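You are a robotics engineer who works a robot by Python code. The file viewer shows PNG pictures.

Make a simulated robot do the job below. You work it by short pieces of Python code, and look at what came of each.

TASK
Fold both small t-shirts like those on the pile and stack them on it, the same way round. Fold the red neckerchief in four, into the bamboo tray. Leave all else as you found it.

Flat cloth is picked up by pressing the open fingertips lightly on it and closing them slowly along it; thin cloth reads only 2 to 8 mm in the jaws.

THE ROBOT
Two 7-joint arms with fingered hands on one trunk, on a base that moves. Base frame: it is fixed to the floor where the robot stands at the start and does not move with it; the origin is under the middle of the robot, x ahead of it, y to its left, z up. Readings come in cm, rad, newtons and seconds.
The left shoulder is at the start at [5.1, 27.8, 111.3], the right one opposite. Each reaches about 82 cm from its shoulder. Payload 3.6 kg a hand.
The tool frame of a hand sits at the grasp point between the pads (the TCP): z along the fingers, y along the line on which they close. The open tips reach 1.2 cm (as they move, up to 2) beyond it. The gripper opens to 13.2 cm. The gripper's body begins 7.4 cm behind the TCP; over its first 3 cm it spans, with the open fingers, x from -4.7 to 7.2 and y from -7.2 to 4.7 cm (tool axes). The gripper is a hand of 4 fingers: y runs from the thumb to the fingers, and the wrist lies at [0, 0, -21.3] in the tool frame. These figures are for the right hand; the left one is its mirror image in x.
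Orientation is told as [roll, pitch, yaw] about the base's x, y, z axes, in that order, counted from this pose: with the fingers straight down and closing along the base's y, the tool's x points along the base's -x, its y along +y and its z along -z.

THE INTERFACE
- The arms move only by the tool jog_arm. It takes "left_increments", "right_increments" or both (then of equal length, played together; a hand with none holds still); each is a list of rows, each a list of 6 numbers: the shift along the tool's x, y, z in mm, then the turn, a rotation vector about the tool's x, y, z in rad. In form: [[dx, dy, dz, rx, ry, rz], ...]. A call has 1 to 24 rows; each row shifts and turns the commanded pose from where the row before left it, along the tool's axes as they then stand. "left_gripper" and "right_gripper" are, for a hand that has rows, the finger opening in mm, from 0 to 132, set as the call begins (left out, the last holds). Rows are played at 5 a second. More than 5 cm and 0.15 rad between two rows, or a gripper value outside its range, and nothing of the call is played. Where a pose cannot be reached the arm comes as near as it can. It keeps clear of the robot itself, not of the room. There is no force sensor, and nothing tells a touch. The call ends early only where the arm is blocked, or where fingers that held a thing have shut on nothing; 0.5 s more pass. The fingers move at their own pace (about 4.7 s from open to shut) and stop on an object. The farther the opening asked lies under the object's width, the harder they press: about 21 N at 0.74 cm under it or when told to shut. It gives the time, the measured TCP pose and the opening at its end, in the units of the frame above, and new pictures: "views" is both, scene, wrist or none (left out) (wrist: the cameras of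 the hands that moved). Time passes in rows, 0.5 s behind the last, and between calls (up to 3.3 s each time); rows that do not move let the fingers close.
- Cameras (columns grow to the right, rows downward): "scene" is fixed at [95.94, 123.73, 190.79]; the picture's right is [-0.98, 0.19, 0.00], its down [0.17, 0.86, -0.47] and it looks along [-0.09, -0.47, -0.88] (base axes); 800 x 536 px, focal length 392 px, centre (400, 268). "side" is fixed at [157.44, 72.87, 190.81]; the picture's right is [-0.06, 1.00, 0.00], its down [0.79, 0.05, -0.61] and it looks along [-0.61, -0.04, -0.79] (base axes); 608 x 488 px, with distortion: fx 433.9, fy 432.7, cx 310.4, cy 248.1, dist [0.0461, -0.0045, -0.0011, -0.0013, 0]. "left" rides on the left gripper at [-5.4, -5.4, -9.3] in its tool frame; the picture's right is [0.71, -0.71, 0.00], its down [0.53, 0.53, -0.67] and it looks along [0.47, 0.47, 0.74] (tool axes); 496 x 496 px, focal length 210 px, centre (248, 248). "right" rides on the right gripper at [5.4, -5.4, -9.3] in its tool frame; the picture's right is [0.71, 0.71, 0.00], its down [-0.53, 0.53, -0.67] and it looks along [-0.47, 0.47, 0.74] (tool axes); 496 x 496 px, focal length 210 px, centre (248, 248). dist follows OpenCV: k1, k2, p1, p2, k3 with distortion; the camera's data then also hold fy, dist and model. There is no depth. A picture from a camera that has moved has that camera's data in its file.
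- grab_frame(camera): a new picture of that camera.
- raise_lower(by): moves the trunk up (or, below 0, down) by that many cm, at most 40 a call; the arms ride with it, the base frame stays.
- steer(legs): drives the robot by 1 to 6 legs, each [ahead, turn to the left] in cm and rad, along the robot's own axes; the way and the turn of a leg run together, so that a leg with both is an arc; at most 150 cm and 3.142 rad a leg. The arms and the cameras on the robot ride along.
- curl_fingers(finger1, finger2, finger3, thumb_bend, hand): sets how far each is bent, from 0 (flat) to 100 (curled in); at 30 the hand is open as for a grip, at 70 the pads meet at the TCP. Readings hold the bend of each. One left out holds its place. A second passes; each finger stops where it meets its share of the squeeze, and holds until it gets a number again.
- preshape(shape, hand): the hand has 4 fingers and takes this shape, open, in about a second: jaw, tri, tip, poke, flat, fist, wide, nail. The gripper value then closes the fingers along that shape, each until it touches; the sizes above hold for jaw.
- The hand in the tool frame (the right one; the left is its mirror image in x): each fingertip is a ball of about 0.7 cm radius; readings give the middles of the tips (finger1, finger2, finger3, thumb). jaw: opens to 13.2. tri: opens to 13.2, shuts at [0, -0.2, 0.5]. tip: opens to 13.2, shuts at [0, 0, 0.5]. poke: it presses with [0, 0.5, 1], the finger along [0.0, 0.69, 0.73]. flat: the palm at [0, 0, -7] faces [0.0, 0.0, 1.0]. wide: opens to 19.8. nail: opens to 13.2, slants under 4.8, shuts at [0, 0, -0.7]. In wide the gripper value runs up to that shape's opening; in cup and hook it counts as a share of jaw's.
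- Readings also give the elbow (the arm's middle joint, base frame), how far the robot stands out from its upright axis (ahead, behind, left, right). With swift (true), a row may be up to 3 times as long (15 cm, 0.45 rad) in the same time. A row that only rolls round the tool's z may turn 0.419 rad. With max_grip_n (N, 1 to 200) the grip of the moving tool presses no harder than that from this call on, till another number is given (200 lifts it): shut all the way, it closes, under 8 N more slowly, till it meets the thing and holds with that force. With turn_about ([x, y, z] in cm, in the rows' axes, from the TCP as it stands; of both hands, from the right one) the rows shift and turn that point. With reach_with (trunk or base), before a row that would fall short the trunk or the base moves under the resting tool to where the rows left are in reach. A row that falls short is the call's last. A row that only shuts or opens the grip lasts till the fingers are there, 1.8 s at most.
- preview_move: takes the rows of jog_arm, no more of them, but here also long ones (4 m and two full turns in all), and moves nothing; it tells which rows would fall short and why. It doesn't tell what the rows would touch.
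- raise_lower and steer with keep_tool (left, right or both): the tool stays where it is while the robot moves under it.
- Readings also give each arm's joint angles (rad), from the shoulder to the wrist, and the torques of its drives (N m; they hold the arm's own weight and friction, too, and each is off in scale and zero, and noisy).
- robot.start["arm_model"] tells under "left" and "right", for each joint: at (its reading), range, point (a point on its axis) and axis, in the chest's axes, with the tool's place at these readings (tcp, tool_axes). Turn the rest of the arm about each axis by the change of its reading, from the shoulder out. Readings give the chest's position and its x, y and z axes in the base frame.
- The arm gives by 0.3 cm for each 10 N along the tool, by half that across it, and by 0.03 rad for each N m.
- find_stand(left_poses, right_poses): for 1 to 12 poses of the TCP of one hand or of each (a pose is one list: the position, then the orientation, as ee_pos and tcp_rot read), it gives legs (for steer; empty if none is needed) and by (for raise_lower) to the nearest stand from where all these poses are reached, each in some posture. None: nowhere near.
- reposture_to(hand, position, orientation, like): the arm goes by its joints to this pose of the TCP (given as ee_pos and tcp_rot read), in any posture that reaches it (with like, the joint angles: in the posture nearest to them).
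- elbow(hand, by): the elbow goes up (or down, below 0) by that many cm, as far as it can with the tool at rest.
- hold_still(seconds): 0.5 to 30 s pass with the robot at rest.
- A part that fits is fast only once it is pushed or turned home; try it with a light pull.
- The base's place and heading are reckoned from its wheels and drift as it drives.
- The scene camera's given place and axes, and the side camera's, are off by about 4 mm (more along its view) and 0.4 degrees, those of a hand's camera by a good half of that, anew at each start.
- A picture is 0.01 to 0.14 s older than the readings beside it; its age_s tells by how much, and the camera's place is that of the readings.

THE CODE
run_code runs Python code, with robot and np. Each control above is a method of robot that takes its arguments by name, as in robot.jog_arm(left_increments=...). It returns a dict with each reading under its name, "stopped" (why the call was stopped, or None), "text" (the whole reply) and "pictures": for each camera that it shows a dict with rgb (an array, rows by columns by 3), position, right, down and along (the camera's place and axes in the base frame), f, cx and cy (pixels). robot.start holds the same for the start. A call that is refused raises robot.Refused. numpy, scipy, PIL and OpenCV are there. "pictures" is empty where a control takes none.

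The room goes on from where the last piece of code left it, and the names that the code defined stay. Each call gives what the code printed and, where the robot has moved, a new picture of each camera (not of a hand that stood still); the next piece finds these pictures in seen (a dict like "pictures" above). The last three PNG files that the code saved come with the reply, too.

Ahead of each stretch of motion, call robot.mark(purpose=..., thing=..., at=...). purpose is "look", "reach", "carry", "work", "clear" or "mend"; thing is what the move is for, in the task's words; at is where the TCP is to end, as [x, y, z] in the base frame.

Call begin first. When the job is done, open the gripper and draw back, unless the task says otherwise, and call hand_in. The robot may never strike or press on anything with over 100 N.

Request:
begin()

```text
The code runs in /workdir/runs/start0.
time: 0.0
left_ee_pos: [46.99, 34.36, 98.89]
left_tcp_rot: [-0.002, 0.0, -0.007]
left_finger_gap: 13.18
left_shape: jaw
left_bend: [30.0, 30.0, 30.0, 30.0]
left_fingertips: [[-7.21, 0.03, 0.53], [0.05, 7.34, 0.57], [7.35, -0.02, 0.55], [-0.01, -7.31, 0.47]]
left_joint angles: [1.426, 1.306, -1.094, 1.737, -1.396, 1.691, -0.815]
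left_joint torques: [8.84, 3.34, 6.51, 0.04, 0.08, -0.14, -0.06]
left_elbow: [24.3, 52.02, 116.4]
right_ee_pos: [47.4, -9.78, 96.83]
right_tcp_rot: [-0.002, 0.005, -0.002]
right_finger_gap: 13.18
right_shape: jaw
right_bend: [30.0, 30.0, 30.0, 30.0]
right_fingertips: [[7.18, 0.02, 0.49], [0.04, 7.19, 0.48], [-7.25, -0.03, 0.55], [-0.01, -7.28, 0.51]]
right_joint angles: [1.583, 0.674, -1.143, 1.581, 1.649, -1.707, -0.332]
right_joint torques: [14.6, 3.48, 5.6, -1.0, -0.07, -0.02, -0.18]
right_elbow: [35.29, -35.69, 114.31]
trunk travel left (down, up): [-37.4, 30.1]
robot x, y, heading: [-0.01, 0.16, 0.0]
stands out: [55.0, 25.0, 59.0, 42.0]
chest position: [1.16, 0.01, 109.7]
chest axes: [[0.9987, 0.0, -0.0507], [0.0, 1.0, 0.0], [0.0507, 0.0, 0.9987]]
at 0 s; pictures: scene, right, left, side
```

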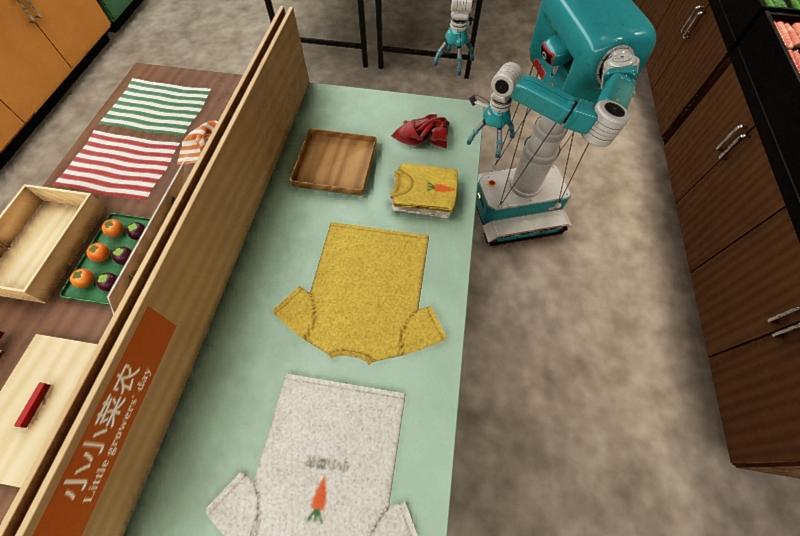

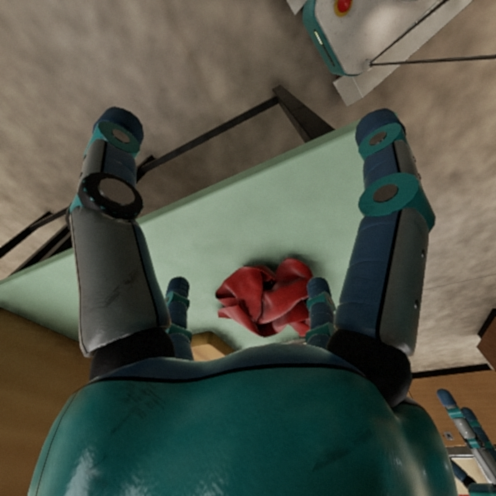

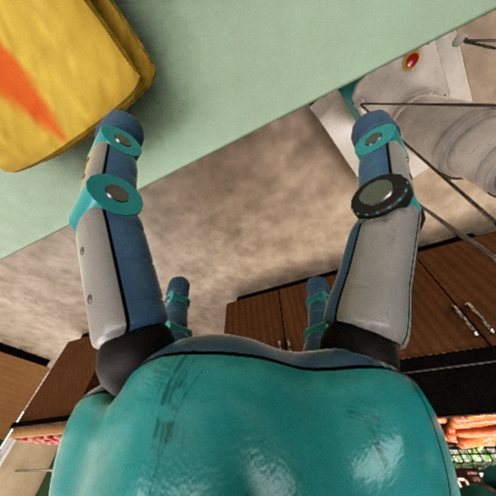

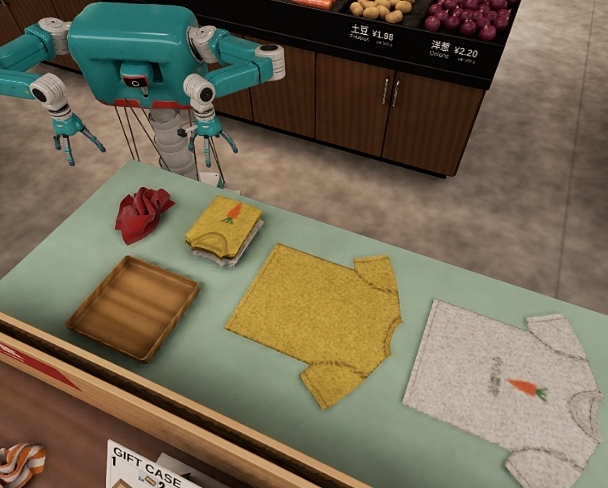

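```python
import numpy as np, cv2
from PIL import Image
S=robot.start
print(S.keys())
for k,v in S['pictures'].items():
    print(k,{a:(b if a!='rgb' else b.shape) for a,b in v.items()})
print(S['arm_model'])
def crop(p,box,s,name):
    im=Image.fromarray(p['rgb']).crop(box); im=im.resize((im.width*s,im.height*s),Image.BICUBIC); im.save(name)
P=S['pictures']
crop(P['scene'],(270,90,490,250),5,'a.png')
crop(P['side'],(50,170,290,380),5,'b.png')
import os;print(os.listdir('.'))
```

```text
dict_keys(['stopped', 'text', 'time', 'left_ee_pos', 'left_tcp_rot', 'left_finger_gap', 'left_shape', 'left_bend', 'left_fingertips', 'left_joint angles', 'left_joint torques', 'left_elbow', 'right_ee_pos', 'right_tcp_rot', 'right_finger_gap', 'right_shape', 'right_bend', 'right_fingertips', 'right_joint angles', 'right_joint torques', 'right_elbow', 'trunk travel left (down, up)', 'robot x, y, heading', 'stands out', 'chest position', 'chest axes', 'pictures', 'arm_model'])
scene {'position': array([ 95.94, 123.73, 190.79]), 'right': array([-0.9809,  0.1946,  0.    ]), 'down': array([ 0.1713,  0.8633, -0.4747]), 'along': array([-0.0924, -0.4656, -0.8802]), 'f': 391.5, 'cx': 400.0, 'cy': 268.0, 'age_s': 0.059, 'rgb': (536, 800, 3)}
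right {'position': array([ 42.09, -15.13, 106.2 ]), 'right': array([-0.7062,  0.708 ,  0.0035]), 'down': array([0.5299, 0.5254, 0.6657]), 'along': array([ 0.4695,  0.472 , -0.7462]), 'f': 209.6, 'cx': 248.0, 'cy': 248.0, 'age_s': 0.026, 'rgb': (496, 496, 3)}
left {'position': array([ 52.25,  28.97, 108.15]), 'right': array([-7.116e-01, -7.026e-01, -2.000e-04]), 'down': array([-0.5226,  0.5291,  0.6686]), 'along': array([-0.4697,  0.4759, -0.7437]), 'f': 209.6, 'cx': 248.0, 'cy': 248.0, 'age_s': 0.044, 'rgb': (496, 496, 3)}
side {'position': array([157.44,  72.87, 190.81]), 'right': array([-0.0598,  0.9982,  0.    ]), 'down': array([ 0.7908,  0.0474, -0.6102]), 'along': array([-0.6091, -0.0365, -0.7923]), 'f': 433.9, 'cx': 310.4, 'cy': 248.1, 'fy': 432.7, 'dist': array([ 0.0461, -0.0045, -0.0011, -0.0013,  0.    ]), 'model': 'radial', 'age_s': 0.087, 'rgb': (488, 608, 3)}
{'left': {'at': [1.42524, 1.30568, -1.0945, 1.73678, -1.39679, 1.6914, -0.8142], 'range': [[-1.15192, 2.96706], [-0.40143, 2.56563], [-2.56563, 2.56563], [0.03491, 2.51327], [-2.86234, 2.86234], [-2.00713, 2.00713], [-3.00197, 3.00197]], 'point': [[1.88, 21.45, 0.15], [3.87, 27.75, 1.79], [8.83, 35.52, 3.44], [22.76, 52.01, 7.83], [31.21, 47.81, 9.88], [45.12, 34.37, 12.98], [45.41, 34.37, 7.48]], 'axis': [[0.0003, -0.9553, -0.2956], [0.1441, -0.2924, 0.9454], [-0.5297, -0.8297, -0.1759], [0.2552, 0.0419, -0.966], [-0.7102, 0.6861, -0.1578], [0.6904, 0.7226, 0.0345], [-0.0513, 0.0013, 0.9987]], 'slides': [False, False, False, False, False, False, False], 'tcp': [46.22, 34.35, -8.29], 'tool_axes': [[-0.9987, 0.0066, -0.0513], [0.0067, 1.0, -0.0009], [0.0513, -0.0013, -0.9987]]}, 'right': {'at': [1.58354, 0.67422, -1.14302, 1.58057, 1.64916, -1.70711, -0.33249], 'range': [[-1.15192, 2.96706], [-0.40143, 2.56563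], [-2.56563, 2.56563], [0.03491, 2.51327], [-2.86234, 2.86234], [-2.00713, 2.00713], [-3.00197, 3.00197]], 'point': [[1.88, -21.46, 0.15], [3.89, -27.66, 2.09], [12.6, -30.9, 3.22], [33.88, -35.73, 6.28], [39.53, -28.08, 8.01], [45.76, -9.75, 10.94], [46.02, -9.76, 5.44]], 'axis': [[-0.0003, -0.9553, 0.2955], [0.0137, -0.2955, -0.9553], [0.9306, -0.3457, 0.1202], [-0.1642, -0.1007, 0.9813], [0.3181, 0.9362, 0.1493], [0.9437, -0.3277, 0.0446], [0.0466, -0.0016, -0.9989]], 'slides': [False, False, False, False, False, False, False], 'tcp': [46.75, -9.78, -10.33], 'tool_axes': [[-0.9989, 0.0015, -0.0466], [0.0016, 1.0, -0.0016], [0.0466, -0.0016, -0.9989]]}}
['now.json', '.link', '.new', 'a.png', '.mark', '.shown', 'printed.txt', 'pics', 'b.png']
at 0 s; pictures: a.png, b.png
```

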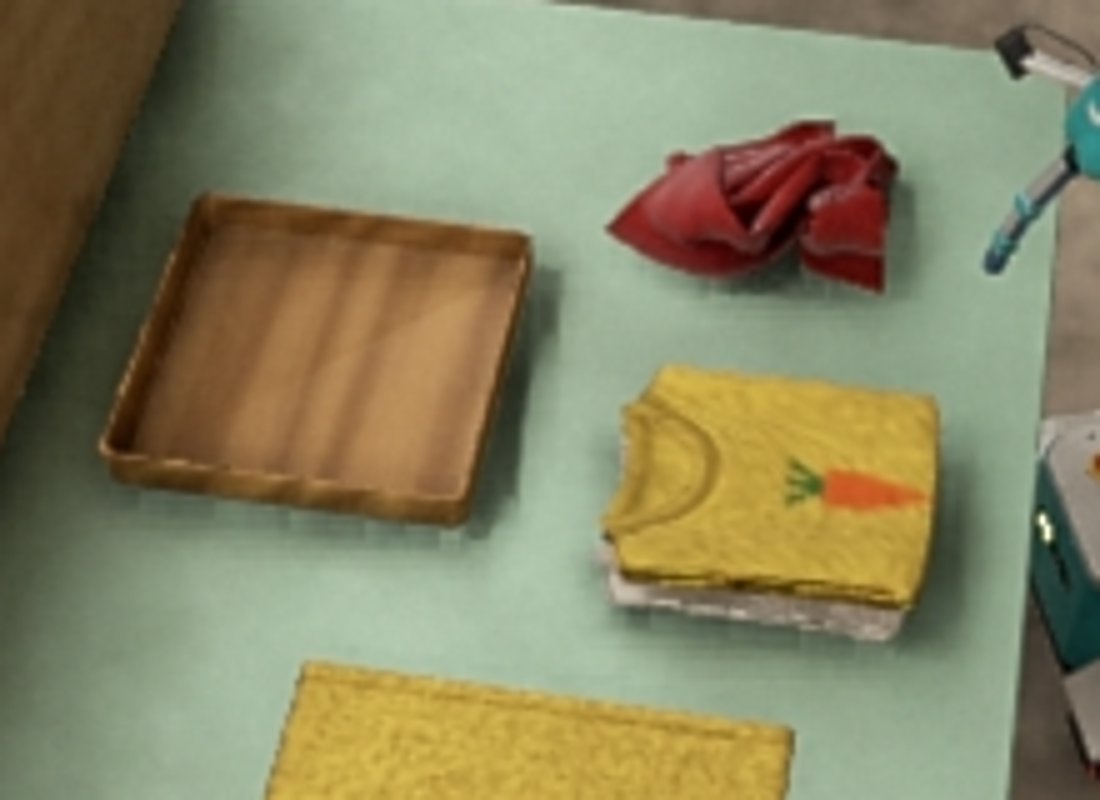

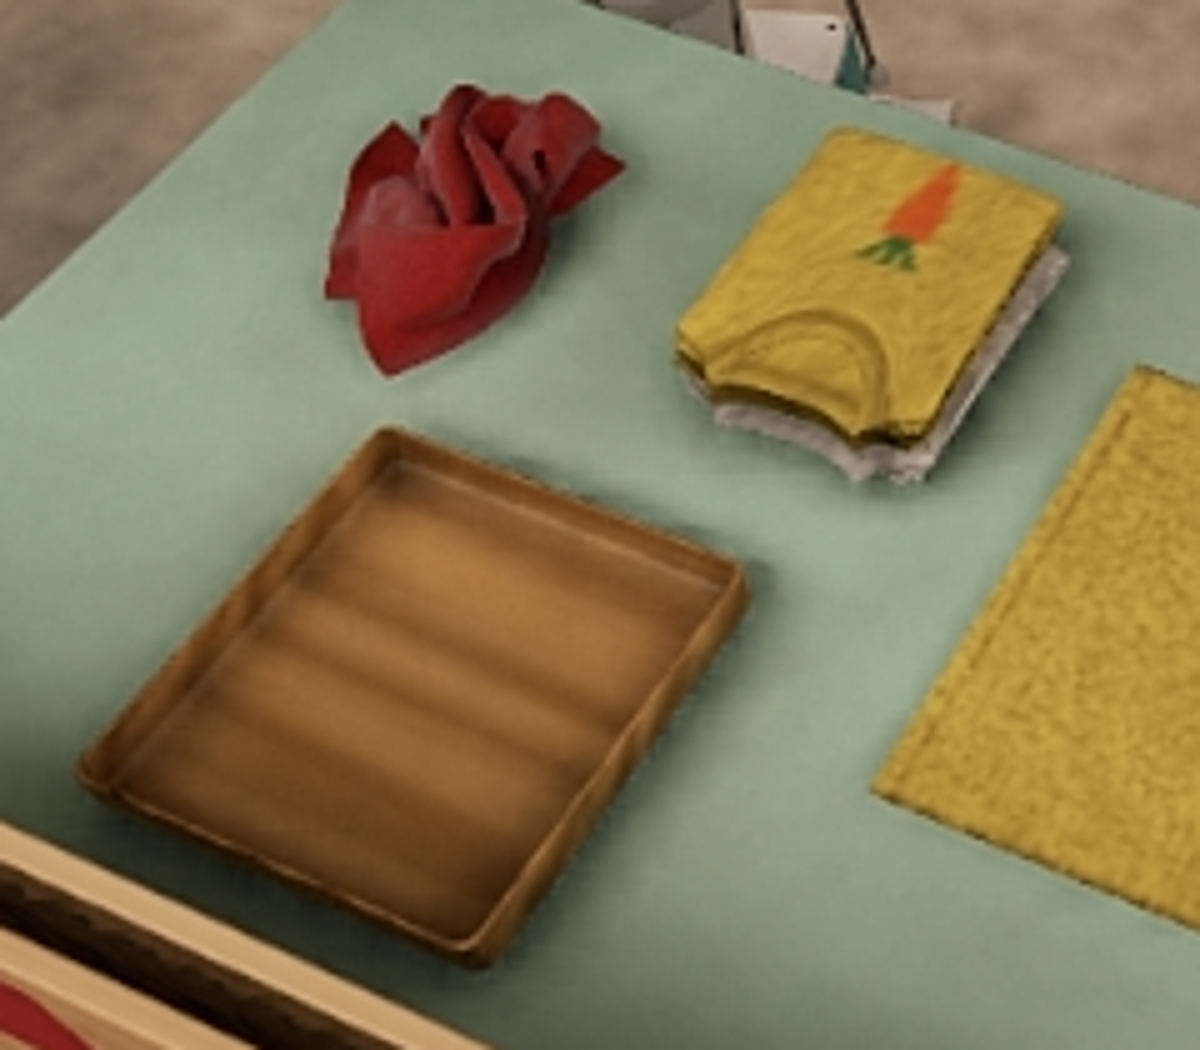

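```python
lib=r'''
import numpy as np, cv2
from PIL import Image, ImageDraw
from scipy.spatial.transform import Rotation as Rot
def Kof(p): return np.array([[p['f'],0,p['cx']],[0,p.get('fy',p['f']),p['cy']],[0,0,1.]])
def Rof(p): return np.array([p['right'],p['down'],p['along']],float)
def proj(p,X):
    X=np.asarray(X,float); sh=X.shape[:-1]
    c=(X.reshape(-1,3)-p['position'])@Rof(p).T
    z=np.where(c[:,2]>1e-3,c[:,2],np.nan)
    x=c[:,0]/z;y=c[:,1]/z
    if 'dist' in p:
        k1,k2,p1,p2,k3=p['dist']; r=x*x+y*y; f=1+k1*r+k2*r*r+k3*r**3
        x,y=x*f+2*p1*x*y+p2*(r+2*x*x), y*f+p1*(r+2*y*y)+2*p2*x*y
    return np.stack([x*p['f']+p['cx'],y*p.get('fy',p['f'])+p['cy']],-1).reshape(*sh,2)
def ray(p,uv):
    if 'dist' in p:
        x,y=cv2.undistortPoints(np.array([[uv]],float),Kof(p),np.array(p['dist'],float))[0,0]
    else: x,y=(uv[0]-p['cx'])/p['f'],(uv[1]-p['cy'])/p['f']
    d=Rof(p).T@np.array([x,y,1]); return np.array(p['position'],float),d/np.linalg.norm(d)
def onz(p,uv,z):
    o,d=ray(p,uv); return o+d*(z-o[2])/d[2]
def tri(*obs):
    A=np.zeros((3,3));b=np.zeros(3);rs=[]
    for p,uv in obs:
        o,d=ray(p,uv);M=np.eye(3)-np.outer(d,d);A+=M;b+=M@o;rs.append((o,M))
    X=np.linalg.solve(A,b)
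    return X.round(2),[round(float(np.linalg.norm(M@(X-o))),2) for o,M in rs]
def crop(p,box,s,name):
    im=Image.fromarray(p['rgb']).crop(box); im=im.resize((int(im.width*s),int(im.height*s)),Image.BICUBIC); im.save(name)
'''
open('lib.py','w').write(lib); exec(lib)
sc,sd=P['scene'],P['side']
crop(sc,(250,200,470,400),5,'a.png')
crop(sd,(210,230,430,430),5,'b.png')
A=lambda u,v:(270+u/5,90+v/5)
B=lambda u,v:(50+u/5,170+v/5)
print(tri((sc,A(305,661)),(sd,B(872,791))))
print(tri((sc,A(794,730)),(sd,B(1138,366))))
print('kerchief',tri((sc,A(607,230)),(sd,B(388,377))))
print('kerchief',tri((sc,A(882,293)),(sd,B(627,164))))
print('tray',tri((sc,A(530,235)),(sd,B(388,428))))
print('tray',tri((sc,A(465,495)),(sd,B(742,568))))
print('tray',tri((sc,A(103,447)),(sd,B(470,950))))
print('tray',tri((sc,A(203,197)),(sd,B(78,772))))
print('carrot tip',tri((sc,A(925,497)),(sd,B(955,165))))
print('carrot top',tri((sc,A(822,489)),(sd,B(905,238))))
```

```text
(array([103.91,  46.11,  83.9 ]), [0.26, 0.26])
(array([73.29, 57.32, 83.36]), [0.23, 0.23])
kerchief (array([77.  , 10.88, 83.56]), [0.36, 0.36])
kerchief (array([58.07, 21.09, 83.49]), [0.28, 0.28])
tray (array([83.29, 14.  , 87.  ]), [0.42, 0.42])
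tray (array([91.62, 36.75, 86.59]), [0.41, 0.41])
tray (array([115.27,  28.54,  87.41]), [0.45, 0.45])
tray (array([106.45,   5.19,  86.89]), [0.35, 0.35])
carrot tip (array([61.77, 44.59, 88.84]), [0.27, 0.27])
carrot top (array([68.24, 42.49, 88.8 ]), [0.2, 0.2])
at 0 s; pictures: a.png, b.png
```

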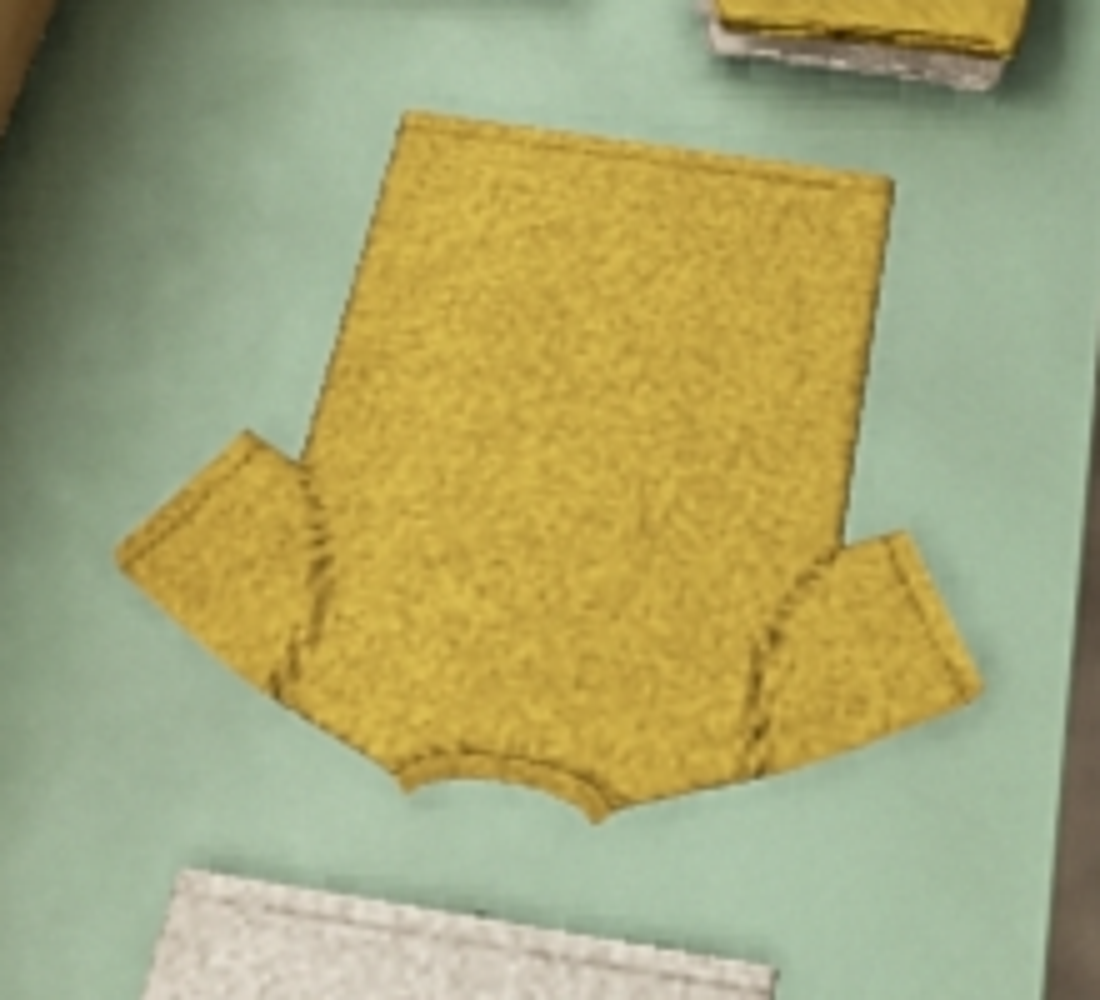

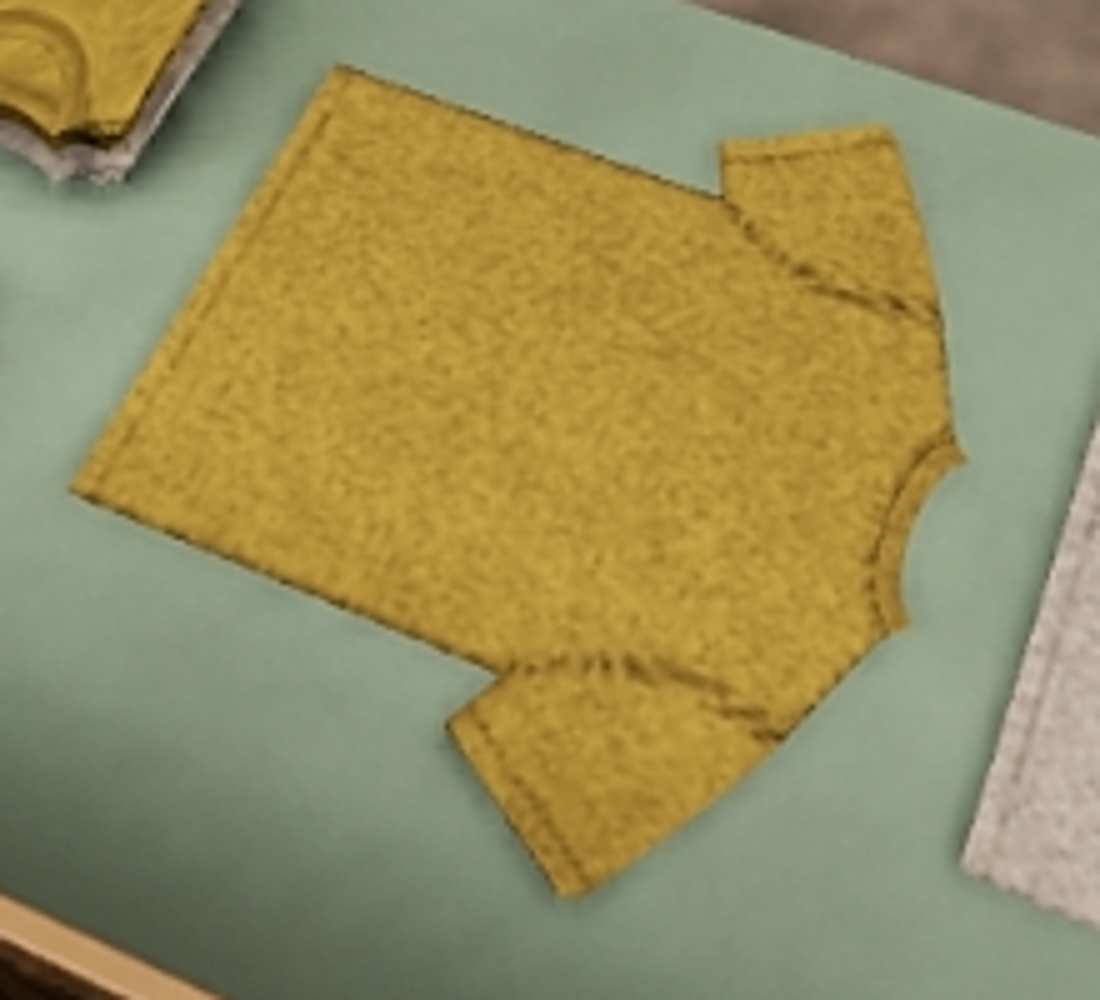

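```python
A2=lambda u,v:(250+u/5,200+v/5)
B2=lambda u,v:(210+u/5,230+v/5)
for n,a,b in [('hemfar',(403,111),(70,490)),('hemnear',(895,180),(338,65)),('slnear',(984,690),(890,125)),('slnear2',(908,532),(720,143)),('slfar',(113,555),(567,900)),('slfar2',(247,430),(446,725)),('neckfar',(408,793),(910,627)),('necknear',(598,826),(968,461))]:
    print(n,tri((sc,A2(*a)),(sd,B2(*b))))
for uv in [(470,100),(476,103),(468,260),(456,420),(448,530),(311,83),(130,530)]:
    print(uv,onz(sc,uv,83.2).round(1))
for uv in [(128,160),(300,212),(607,310),(0,280)]:
    print(uv,onz(sd,uv,83.2).round(1))
```

```text
hemfar (array([103.99,  46.08,  84.02]), [0.17, 0.17])
hemnear (array([73.22, 57.32, 83.36]), [0.21, 0.21])
slnear (array([76.14, 91.85, 83.57]), [0.14, 0.14])
slnear2 (array([78.05, 81.46, 83.37]), [0.08, 0.08])
slfar (array([124.17,  73.98,  83.8 ]), [0.07, 0.07])
slfar2 (array([115.88,  67.45,  83.88]), [0.14, 0.14])
neckfar (array([108.91,  91.29,  83.28]), [0.14, 0.14])
necknear (array([98.86, 95.08, 83.07]), [0.12, 0.12])
(470, 100) [41.7 -3.7 83.2]
(476, 103) [39.8 -1.5 83.2]
(468, 260) [63.  68.2 83.2]
(456, 420) [ 79.1 113.4  83.2]
(448, 530) [ 87.1 135.9  83.2]
(311, 83) [104.1 -26.8  83.2]
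(130, 530) [158.7 121.7  83.2]
(128, 160) [38.  -1.2 83.2]
(300, 212) [59.7 63.5 83.2]
(607, 310) [ 91.5 151.4  83.2]
(0, 280) [ 91.8 -21.1  83.2]
at 0 s; pictures: none, as the robot has not moved
```

```python
lib2=r'''
TH=np.radians(-19.2)
RT=np.array([[np.cos(TH),-np.sin(TH),0],[np.sin(TH),np.cos(TH),0],[0,0,1]])
def W(t): return np.asarray(t,float)@RT.T      # table->base
def T(w): return np.asarray(w,float)@RT        # base->table
def ortho(p,u0,u1,v0,v1,z,s=10,name=None,grid=5,marks=(),lines=()):
    # picture: up=+u, left=+v (as the robot sees the table)
    H=int((u1-u0)*s);Wd=int((v1-v0)*s)
    uu=u1-(np.arange(H)+.5)/s; vv=v1-(np.arange(Wd)+.5)/s
    U,V=np.meshgrid(uu,vv,indexing='ij')
    X=W(np.stack([U,V,np.full_like(U,z)],-1))
    q=np.nan_to_num(proj(p,X),nan=-1e4).astype(np.float32)-0.5
    im=cv2.remap(np.ascontiguousarray(p['rgb']),q[...,0],q[...,1],cv2.INTER_CUBIC)
    im=Image.fromarray(im);d=ImageDraw.Draw(im,'RGBA')
    if grid:
        for u in np.arange(np.ceil(u0/grid)*grid,u1,grid):
            y=(u1-u)*s; d.line([(0,y),(Wd,y)],fill=(0,0,255,60 if u%10 else 110)); d.text((2,y-11),'%g'%u,fill=(0,0,0,255)); d.text((3,y-10),'%g'%u,fill=(255,255,255,255))
        for v in np.arange(np.ceil(v0/grid)*grid,v1,grid):
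            x=(v1-v)*s; d.line([(x,0),(x,H)],fill=(0,0,255,60 if v%10 else 110)); d.text((x+2,2),'%g'%v,fill=(0,0,0,255)); d.text((x+3,3),'%g'%v,fill=(255,255,255,255))
    for m in marks:
        x=(v1-m[1])*s;y=(u1-m[0])*s; d.ellipse([x-4,y-4,x+4,y+4],outline=(255,0,255,255),width=2)
    for L in lines:
        d.line([((v1-m[1])*s,(u1-m[0])*s) for m in L],fill=(255,0,255,200),width=1)
    if name: im.save(name)
    return im
'''
open('lib2.py','w').write(lib2); exec(lib2)
ortho(sc,25,120,0,200,83.4,7,'a.png',grid=10)
ortho(sd,25,120,0,200,83.4,7,'b.png',grid=10)
```

```text
at 0 s; pictures: a.png, b.png
```

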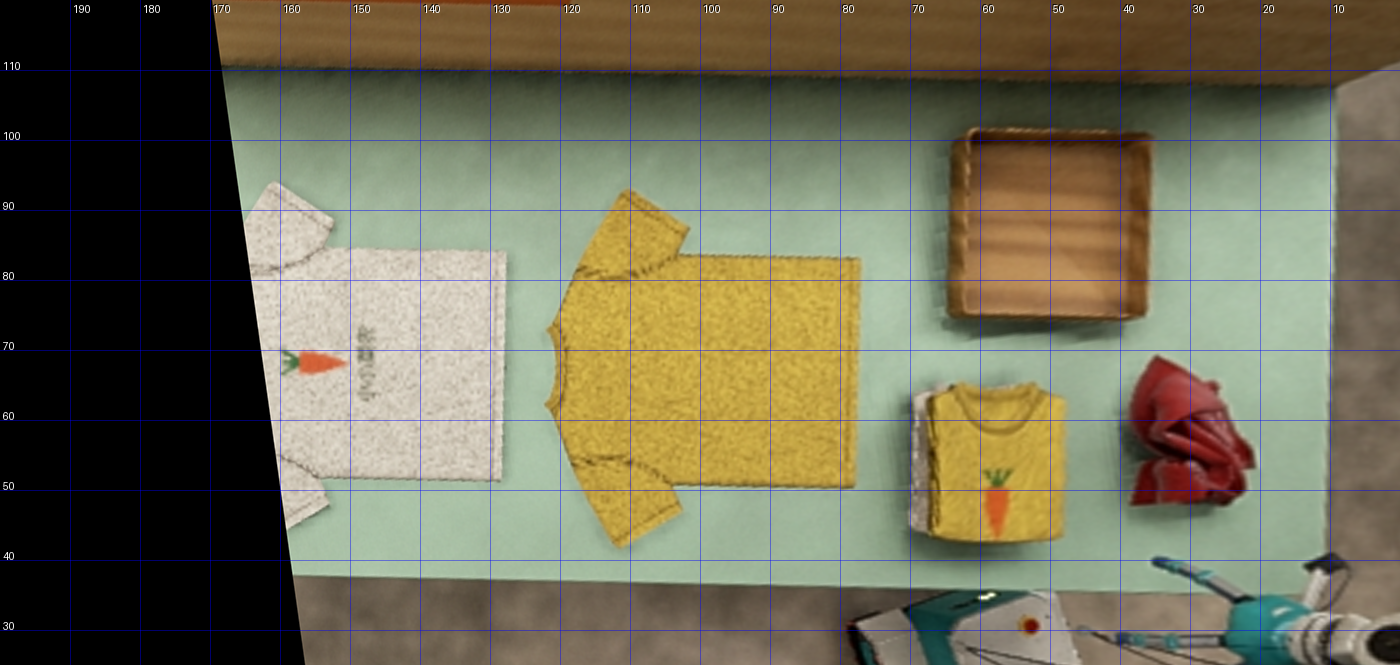

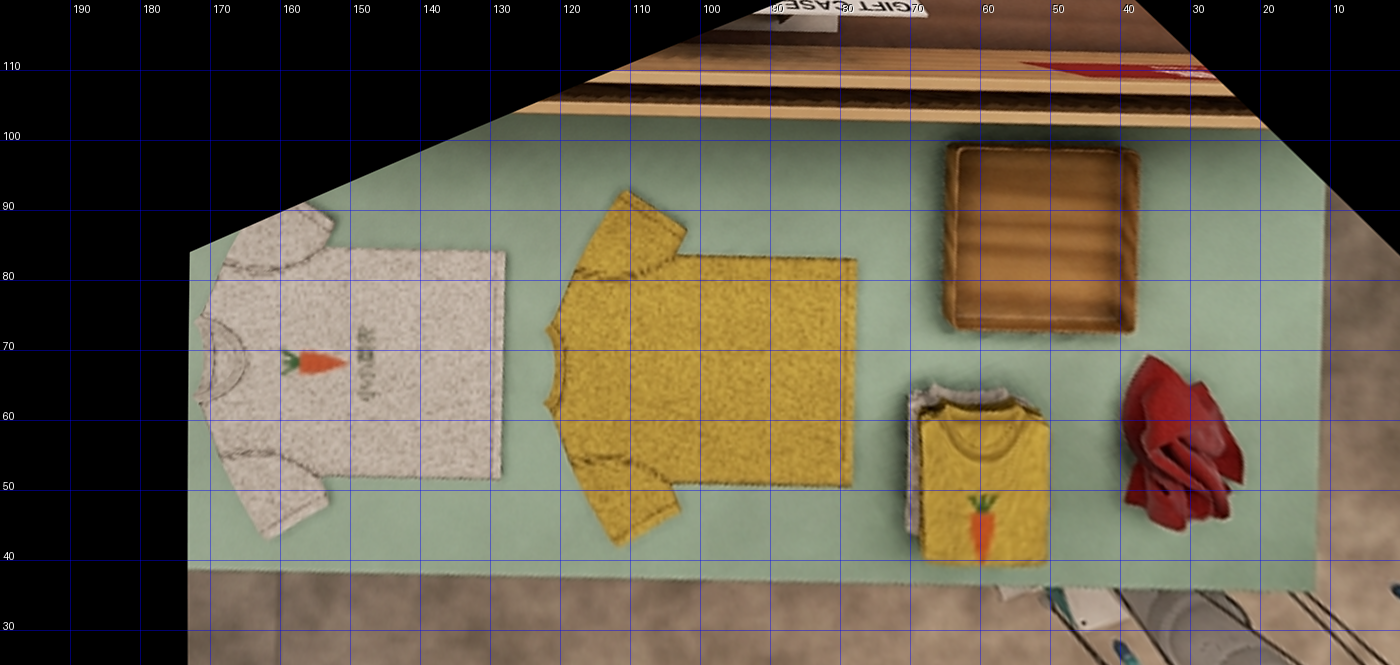

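```python
lib2=lib2.replace('-19.2','-20.2'); open('lib2.py','w').write(lib2); exec(lib2)
crop(P['right'],(190,220,350,370),6,'a.png')
crop(sc,(420,0,680,270),4,'b.png')
im1=ortho(sc,35,75,40,80,88.5,16); im2=ortho(sd,35,75,40,80,88.5,16)
im=Image.new('RGB',(im1.width*2,im1.height)); im.paste(im1,(0,0)); im.paste(im2,(im1.width,0)); im.save('c.png')
print(open('now.json').read()[:1500]); print(os.listdir('pics'))
print([m for m in dir(robot) if not m.startswith('_')])
```

```text
{"scene": "pics/001_scene", "right": "pics/001_right", "left": "pics/001_left", "side": "pics/001_side"}
['001_scene.png', '001_right.png', '000_scene.png', '000_left.json', '001_right.json', '000_left.png', '000_scene.json', '001_side.png', '001_side.json', '000_right.png', '001_left.png', '001_left.json', '000_side.json', '001_scene.json', '000_right.json', '000_side.png']
['Refused', 'start']
at 0 s; pictures: a.png, b.png, c.png
```

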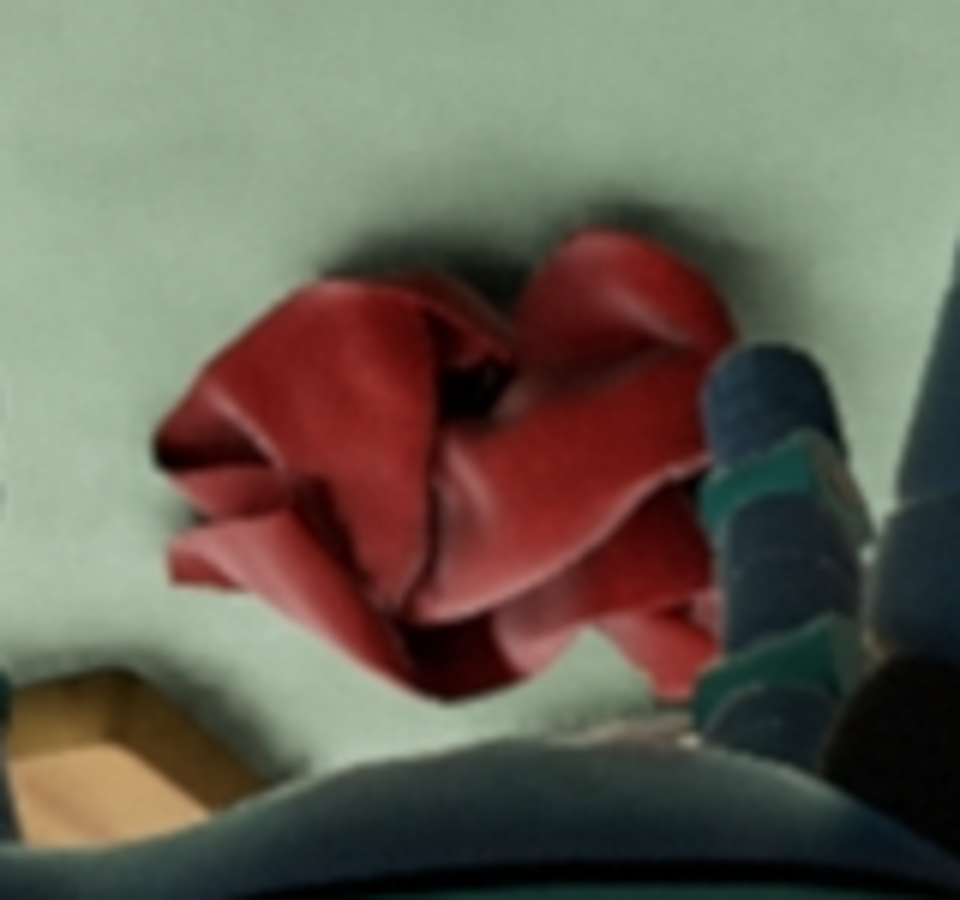

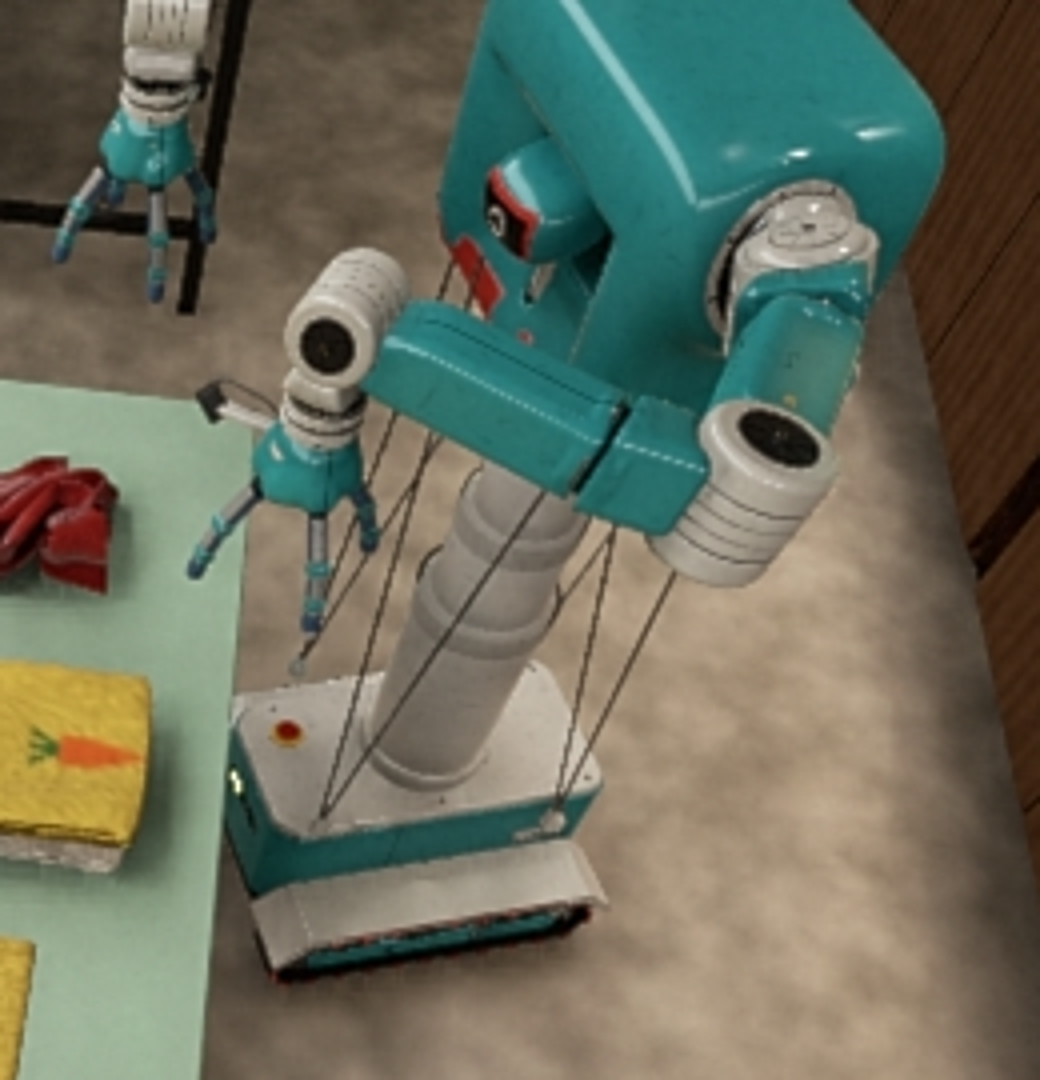

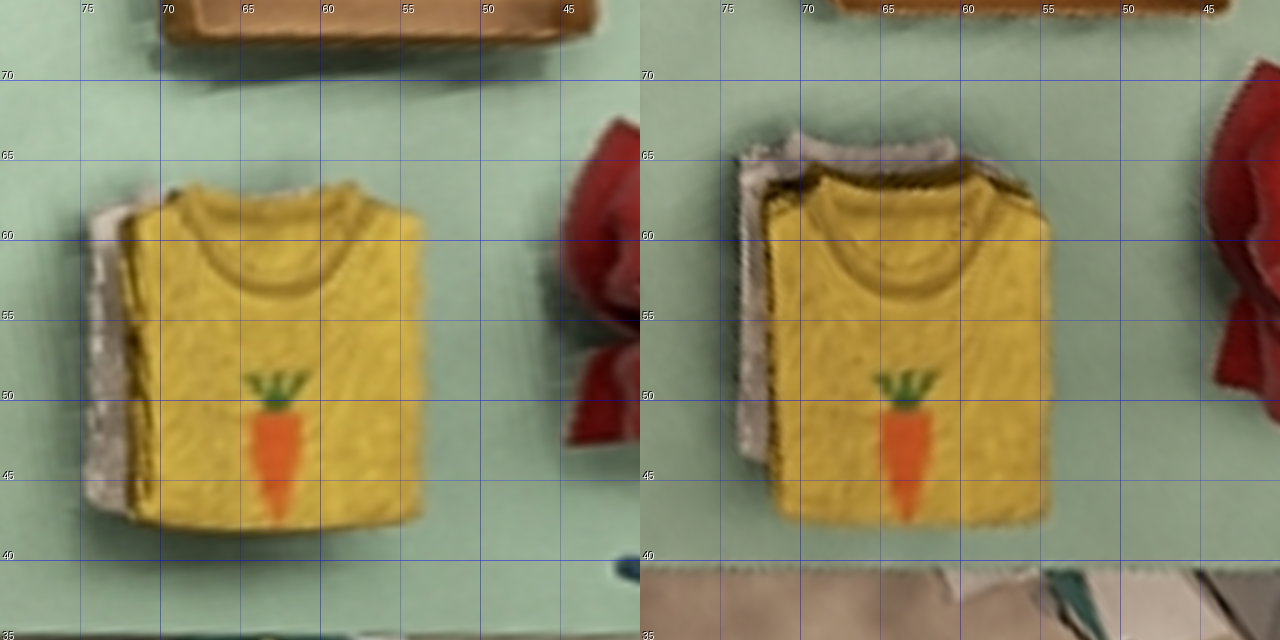

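```python
crop(sd,(0,0,300,220),4,'a.png')
def drawbox(p,lo,hi,name,box,s):
    im=Image.fromarray(p['rgb']).crop(box); im=im.resize((im.width*s,im.height*s),Image.BICUBIC); d=ImageDraw.Draw(im)
    import itertools
    C=np.array(list(itertools.product(*zip(lo,hi))),float); q=(proj(p,C)-box[:2])*s
    for i in range(8):
        for j in range(i):
            if (C[i]!=C[j]).sum()==1: d.line([tuple(q[i]),tuple(q[j])],fill=(255,0,255))
    im.save(name)
drawbox(sc,(-13,-20,90),(14,20,122),'b.png',(420,0,680,270),4)
drawbox(sd,(-13,-20,90),(14,20,122),'c.png',(0,0,300,220),4)
B3=lambda u,v:(420+u/4,v/4)
for n,uv,z in [('track FL',(275,978),0),('track BL',(595,915),0),('fender BL',(607,903),12)]: print(n,onz(sc,B3(*uv),z).round(1))
for y in (15,18,21):
    o,d=ray(sc,B3(322,820)); print('anchor',(o+d*(y-o[1])/d[1]).round(1))
# wall top
for uv in [(294,8),(200,165),(130,290)]:
    o,d=ray(sc,uv); ot,dt=T(o),T(d); print('wall',(ot+dt*(107.5-ot[0])/dt[0]).round(1))
for uv in [(470,100),(476,103),(468,260),(456,420),(448,530),(311,83),(130,530)]:
    print(uv,T(onz(sc,uv,83.2)).round(1))
```

```text
track FL [23.1 17.7  0. ]
track BL [-26.1  16.4   0. ]
fender BL [-20.8  21.6  12. ]
anchor [23.1 15.  33.2]
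anchor [25.1 18.  37.5]
anchor [27.1 21.  41.9]
wall [107.5   9.6 112.2]
wall [107.5  88.8 116.8]
wall [107.5 124.1 117.8]
(470, 100) [40.4 10.9 83.2]
(476, 103) [37.9 12.3 83.2]
(468, 260) [35.6 85.8 83.2]
(456, 420) [ 35.1 133.7  83.2]
(448, 530) [ 34.8 157.7  83.2]
(311, 83) [106.9  10.8  83.2]
(130, 530) [106.9 169.1  83.2]
at 0 s; pictures: a.png, b.png, c.png
```

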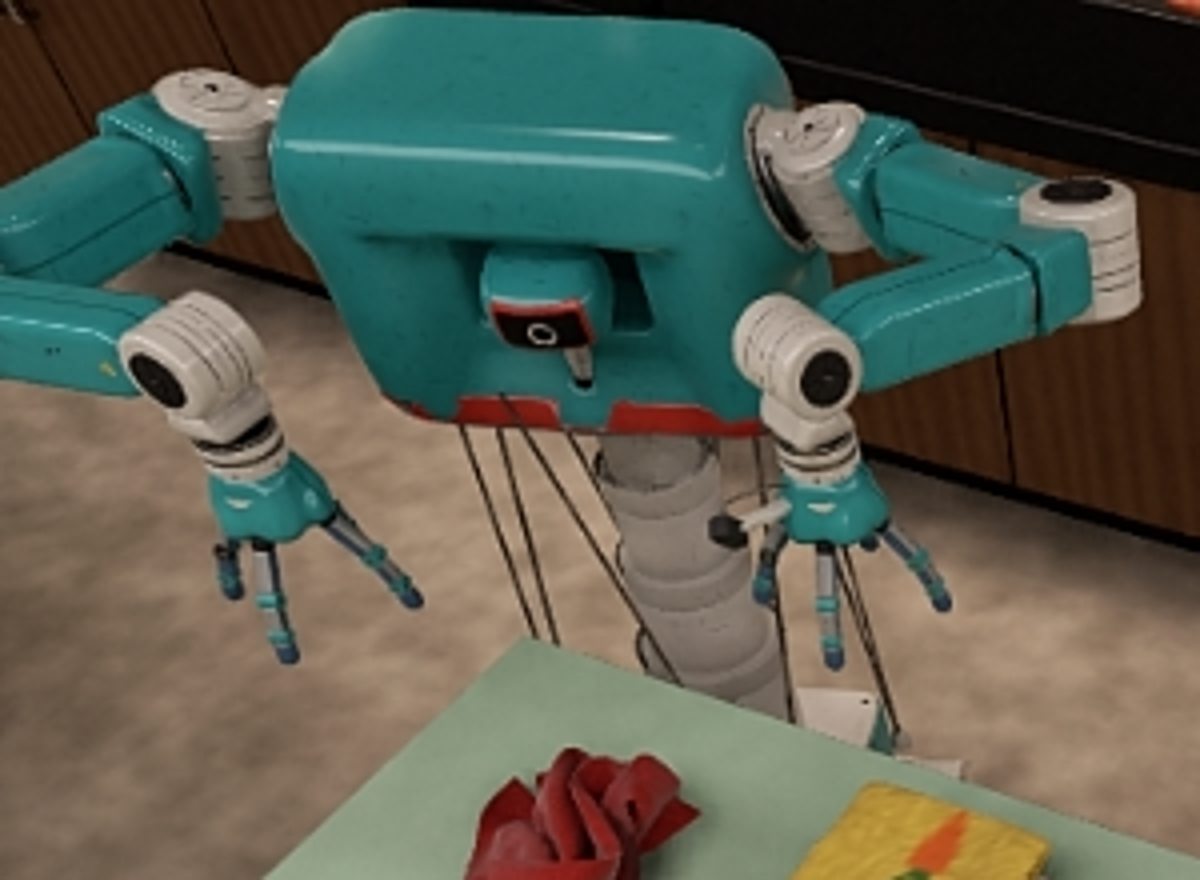

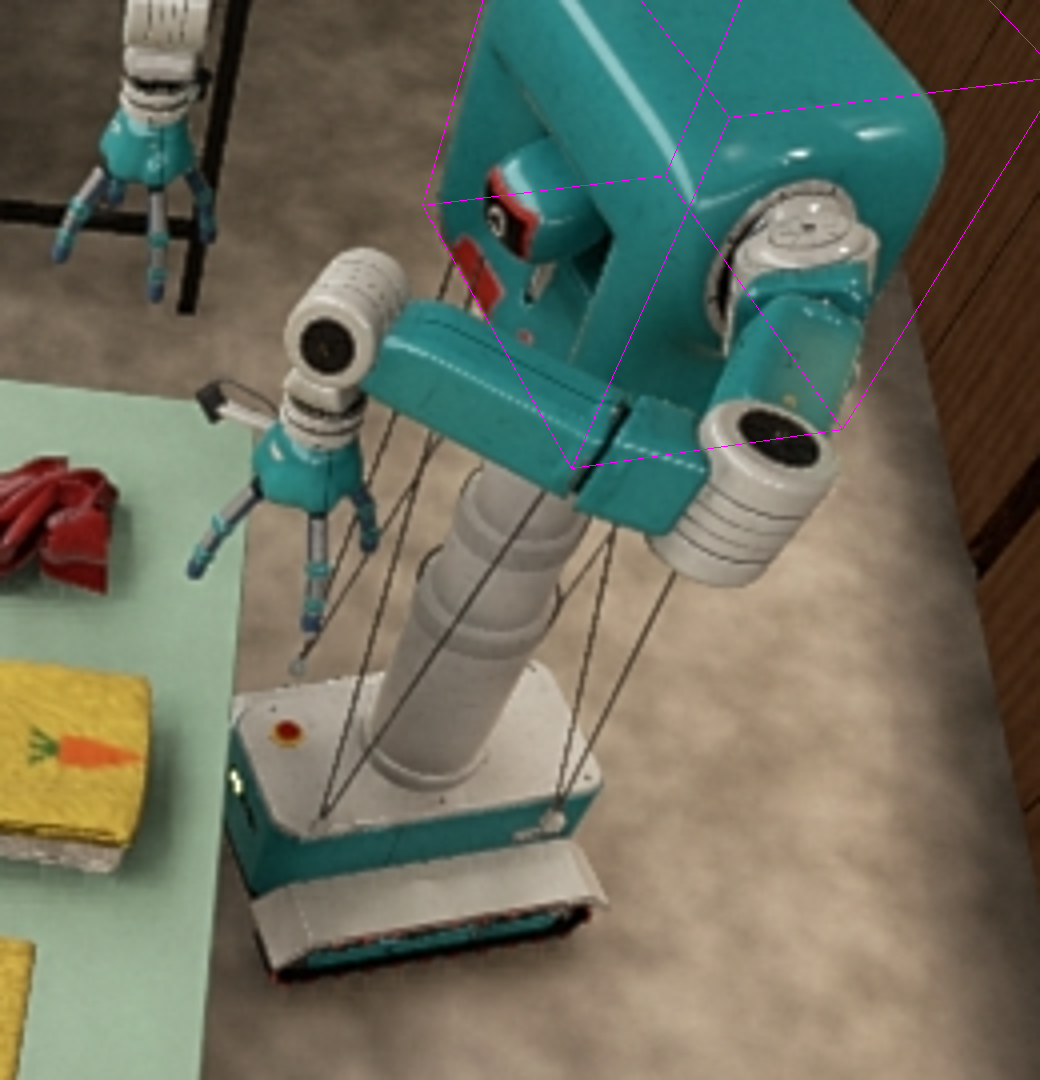

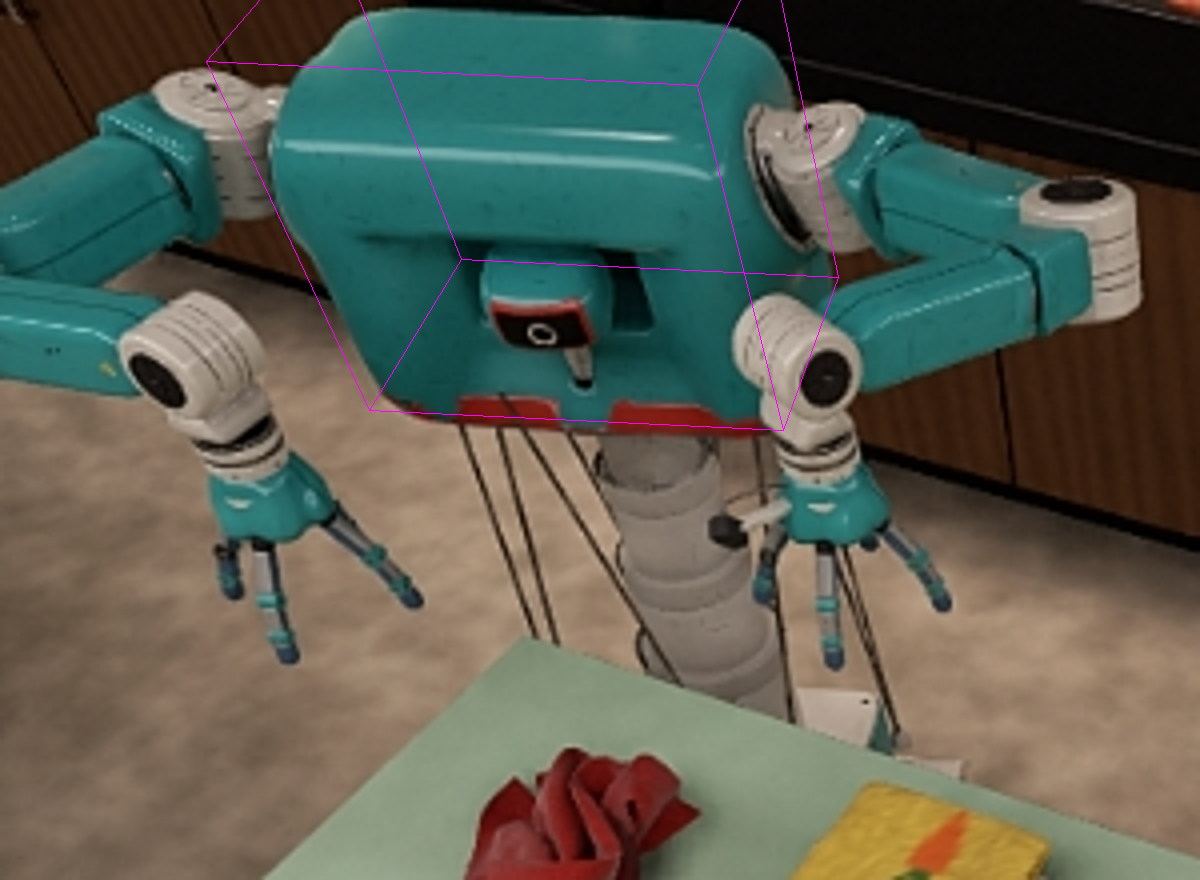

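```python
for uv in [(735,465),(708,350),(670,170),(650,85),(800,478)]: print('scene floor',uv,T(onz(sc,uv,0)).round(1))
for uv in [(455,180),(385,163),(250,120)]: print('side floor',uv,T(onz(sd,uv,0)).round(1))
crop(sc,(560,0,800,300),3,'a.png'); crop(sd,(200,0,560,200),3,'b.png')
pr=P['right']
for uv in [(275,92),(140,168),(330,130),(60,220)]: print('right cam',uv,T(onz(pr,uv,0)).round(1),T(onz(pr,uv,40)).round(1))
crop(pr,(0,0,496,300),2.5,'c.png')
```

```text
scene floor (735, 465) [-95.9 121.1   0. ]
scene floor (708, 350) [-95.2  69.5   0. ]
scene floor (670, 170) [-96.2 -49.7   0. ]
scene floor (650, 85) [ -95.4 -133.3    0. ]
scene floor (800, 478) [-122.3  122.     0. ]
side floor (455, 180) [-97.9 125.4   0. ]
side floor (385, 163) [-95.8  80.3   0. ]
side floor (250, 120) [-100.7  -21.9    0. ]
right cam (275, 92) [38.4 13.7  0. ] [40.8  8.7 40. ]
right cam (140, 168) [110.9  14.1   0. ] [86.   8.9 40. ]
right cam (330, 130) [20.5 37.2  0. ] [29.6 23.3 40. ]
right cam (60, 220) [177.6  17.8   0. ] [127.6  11.2  40. ]
at 0 s; pictures: a.png, b.png, c.png
```

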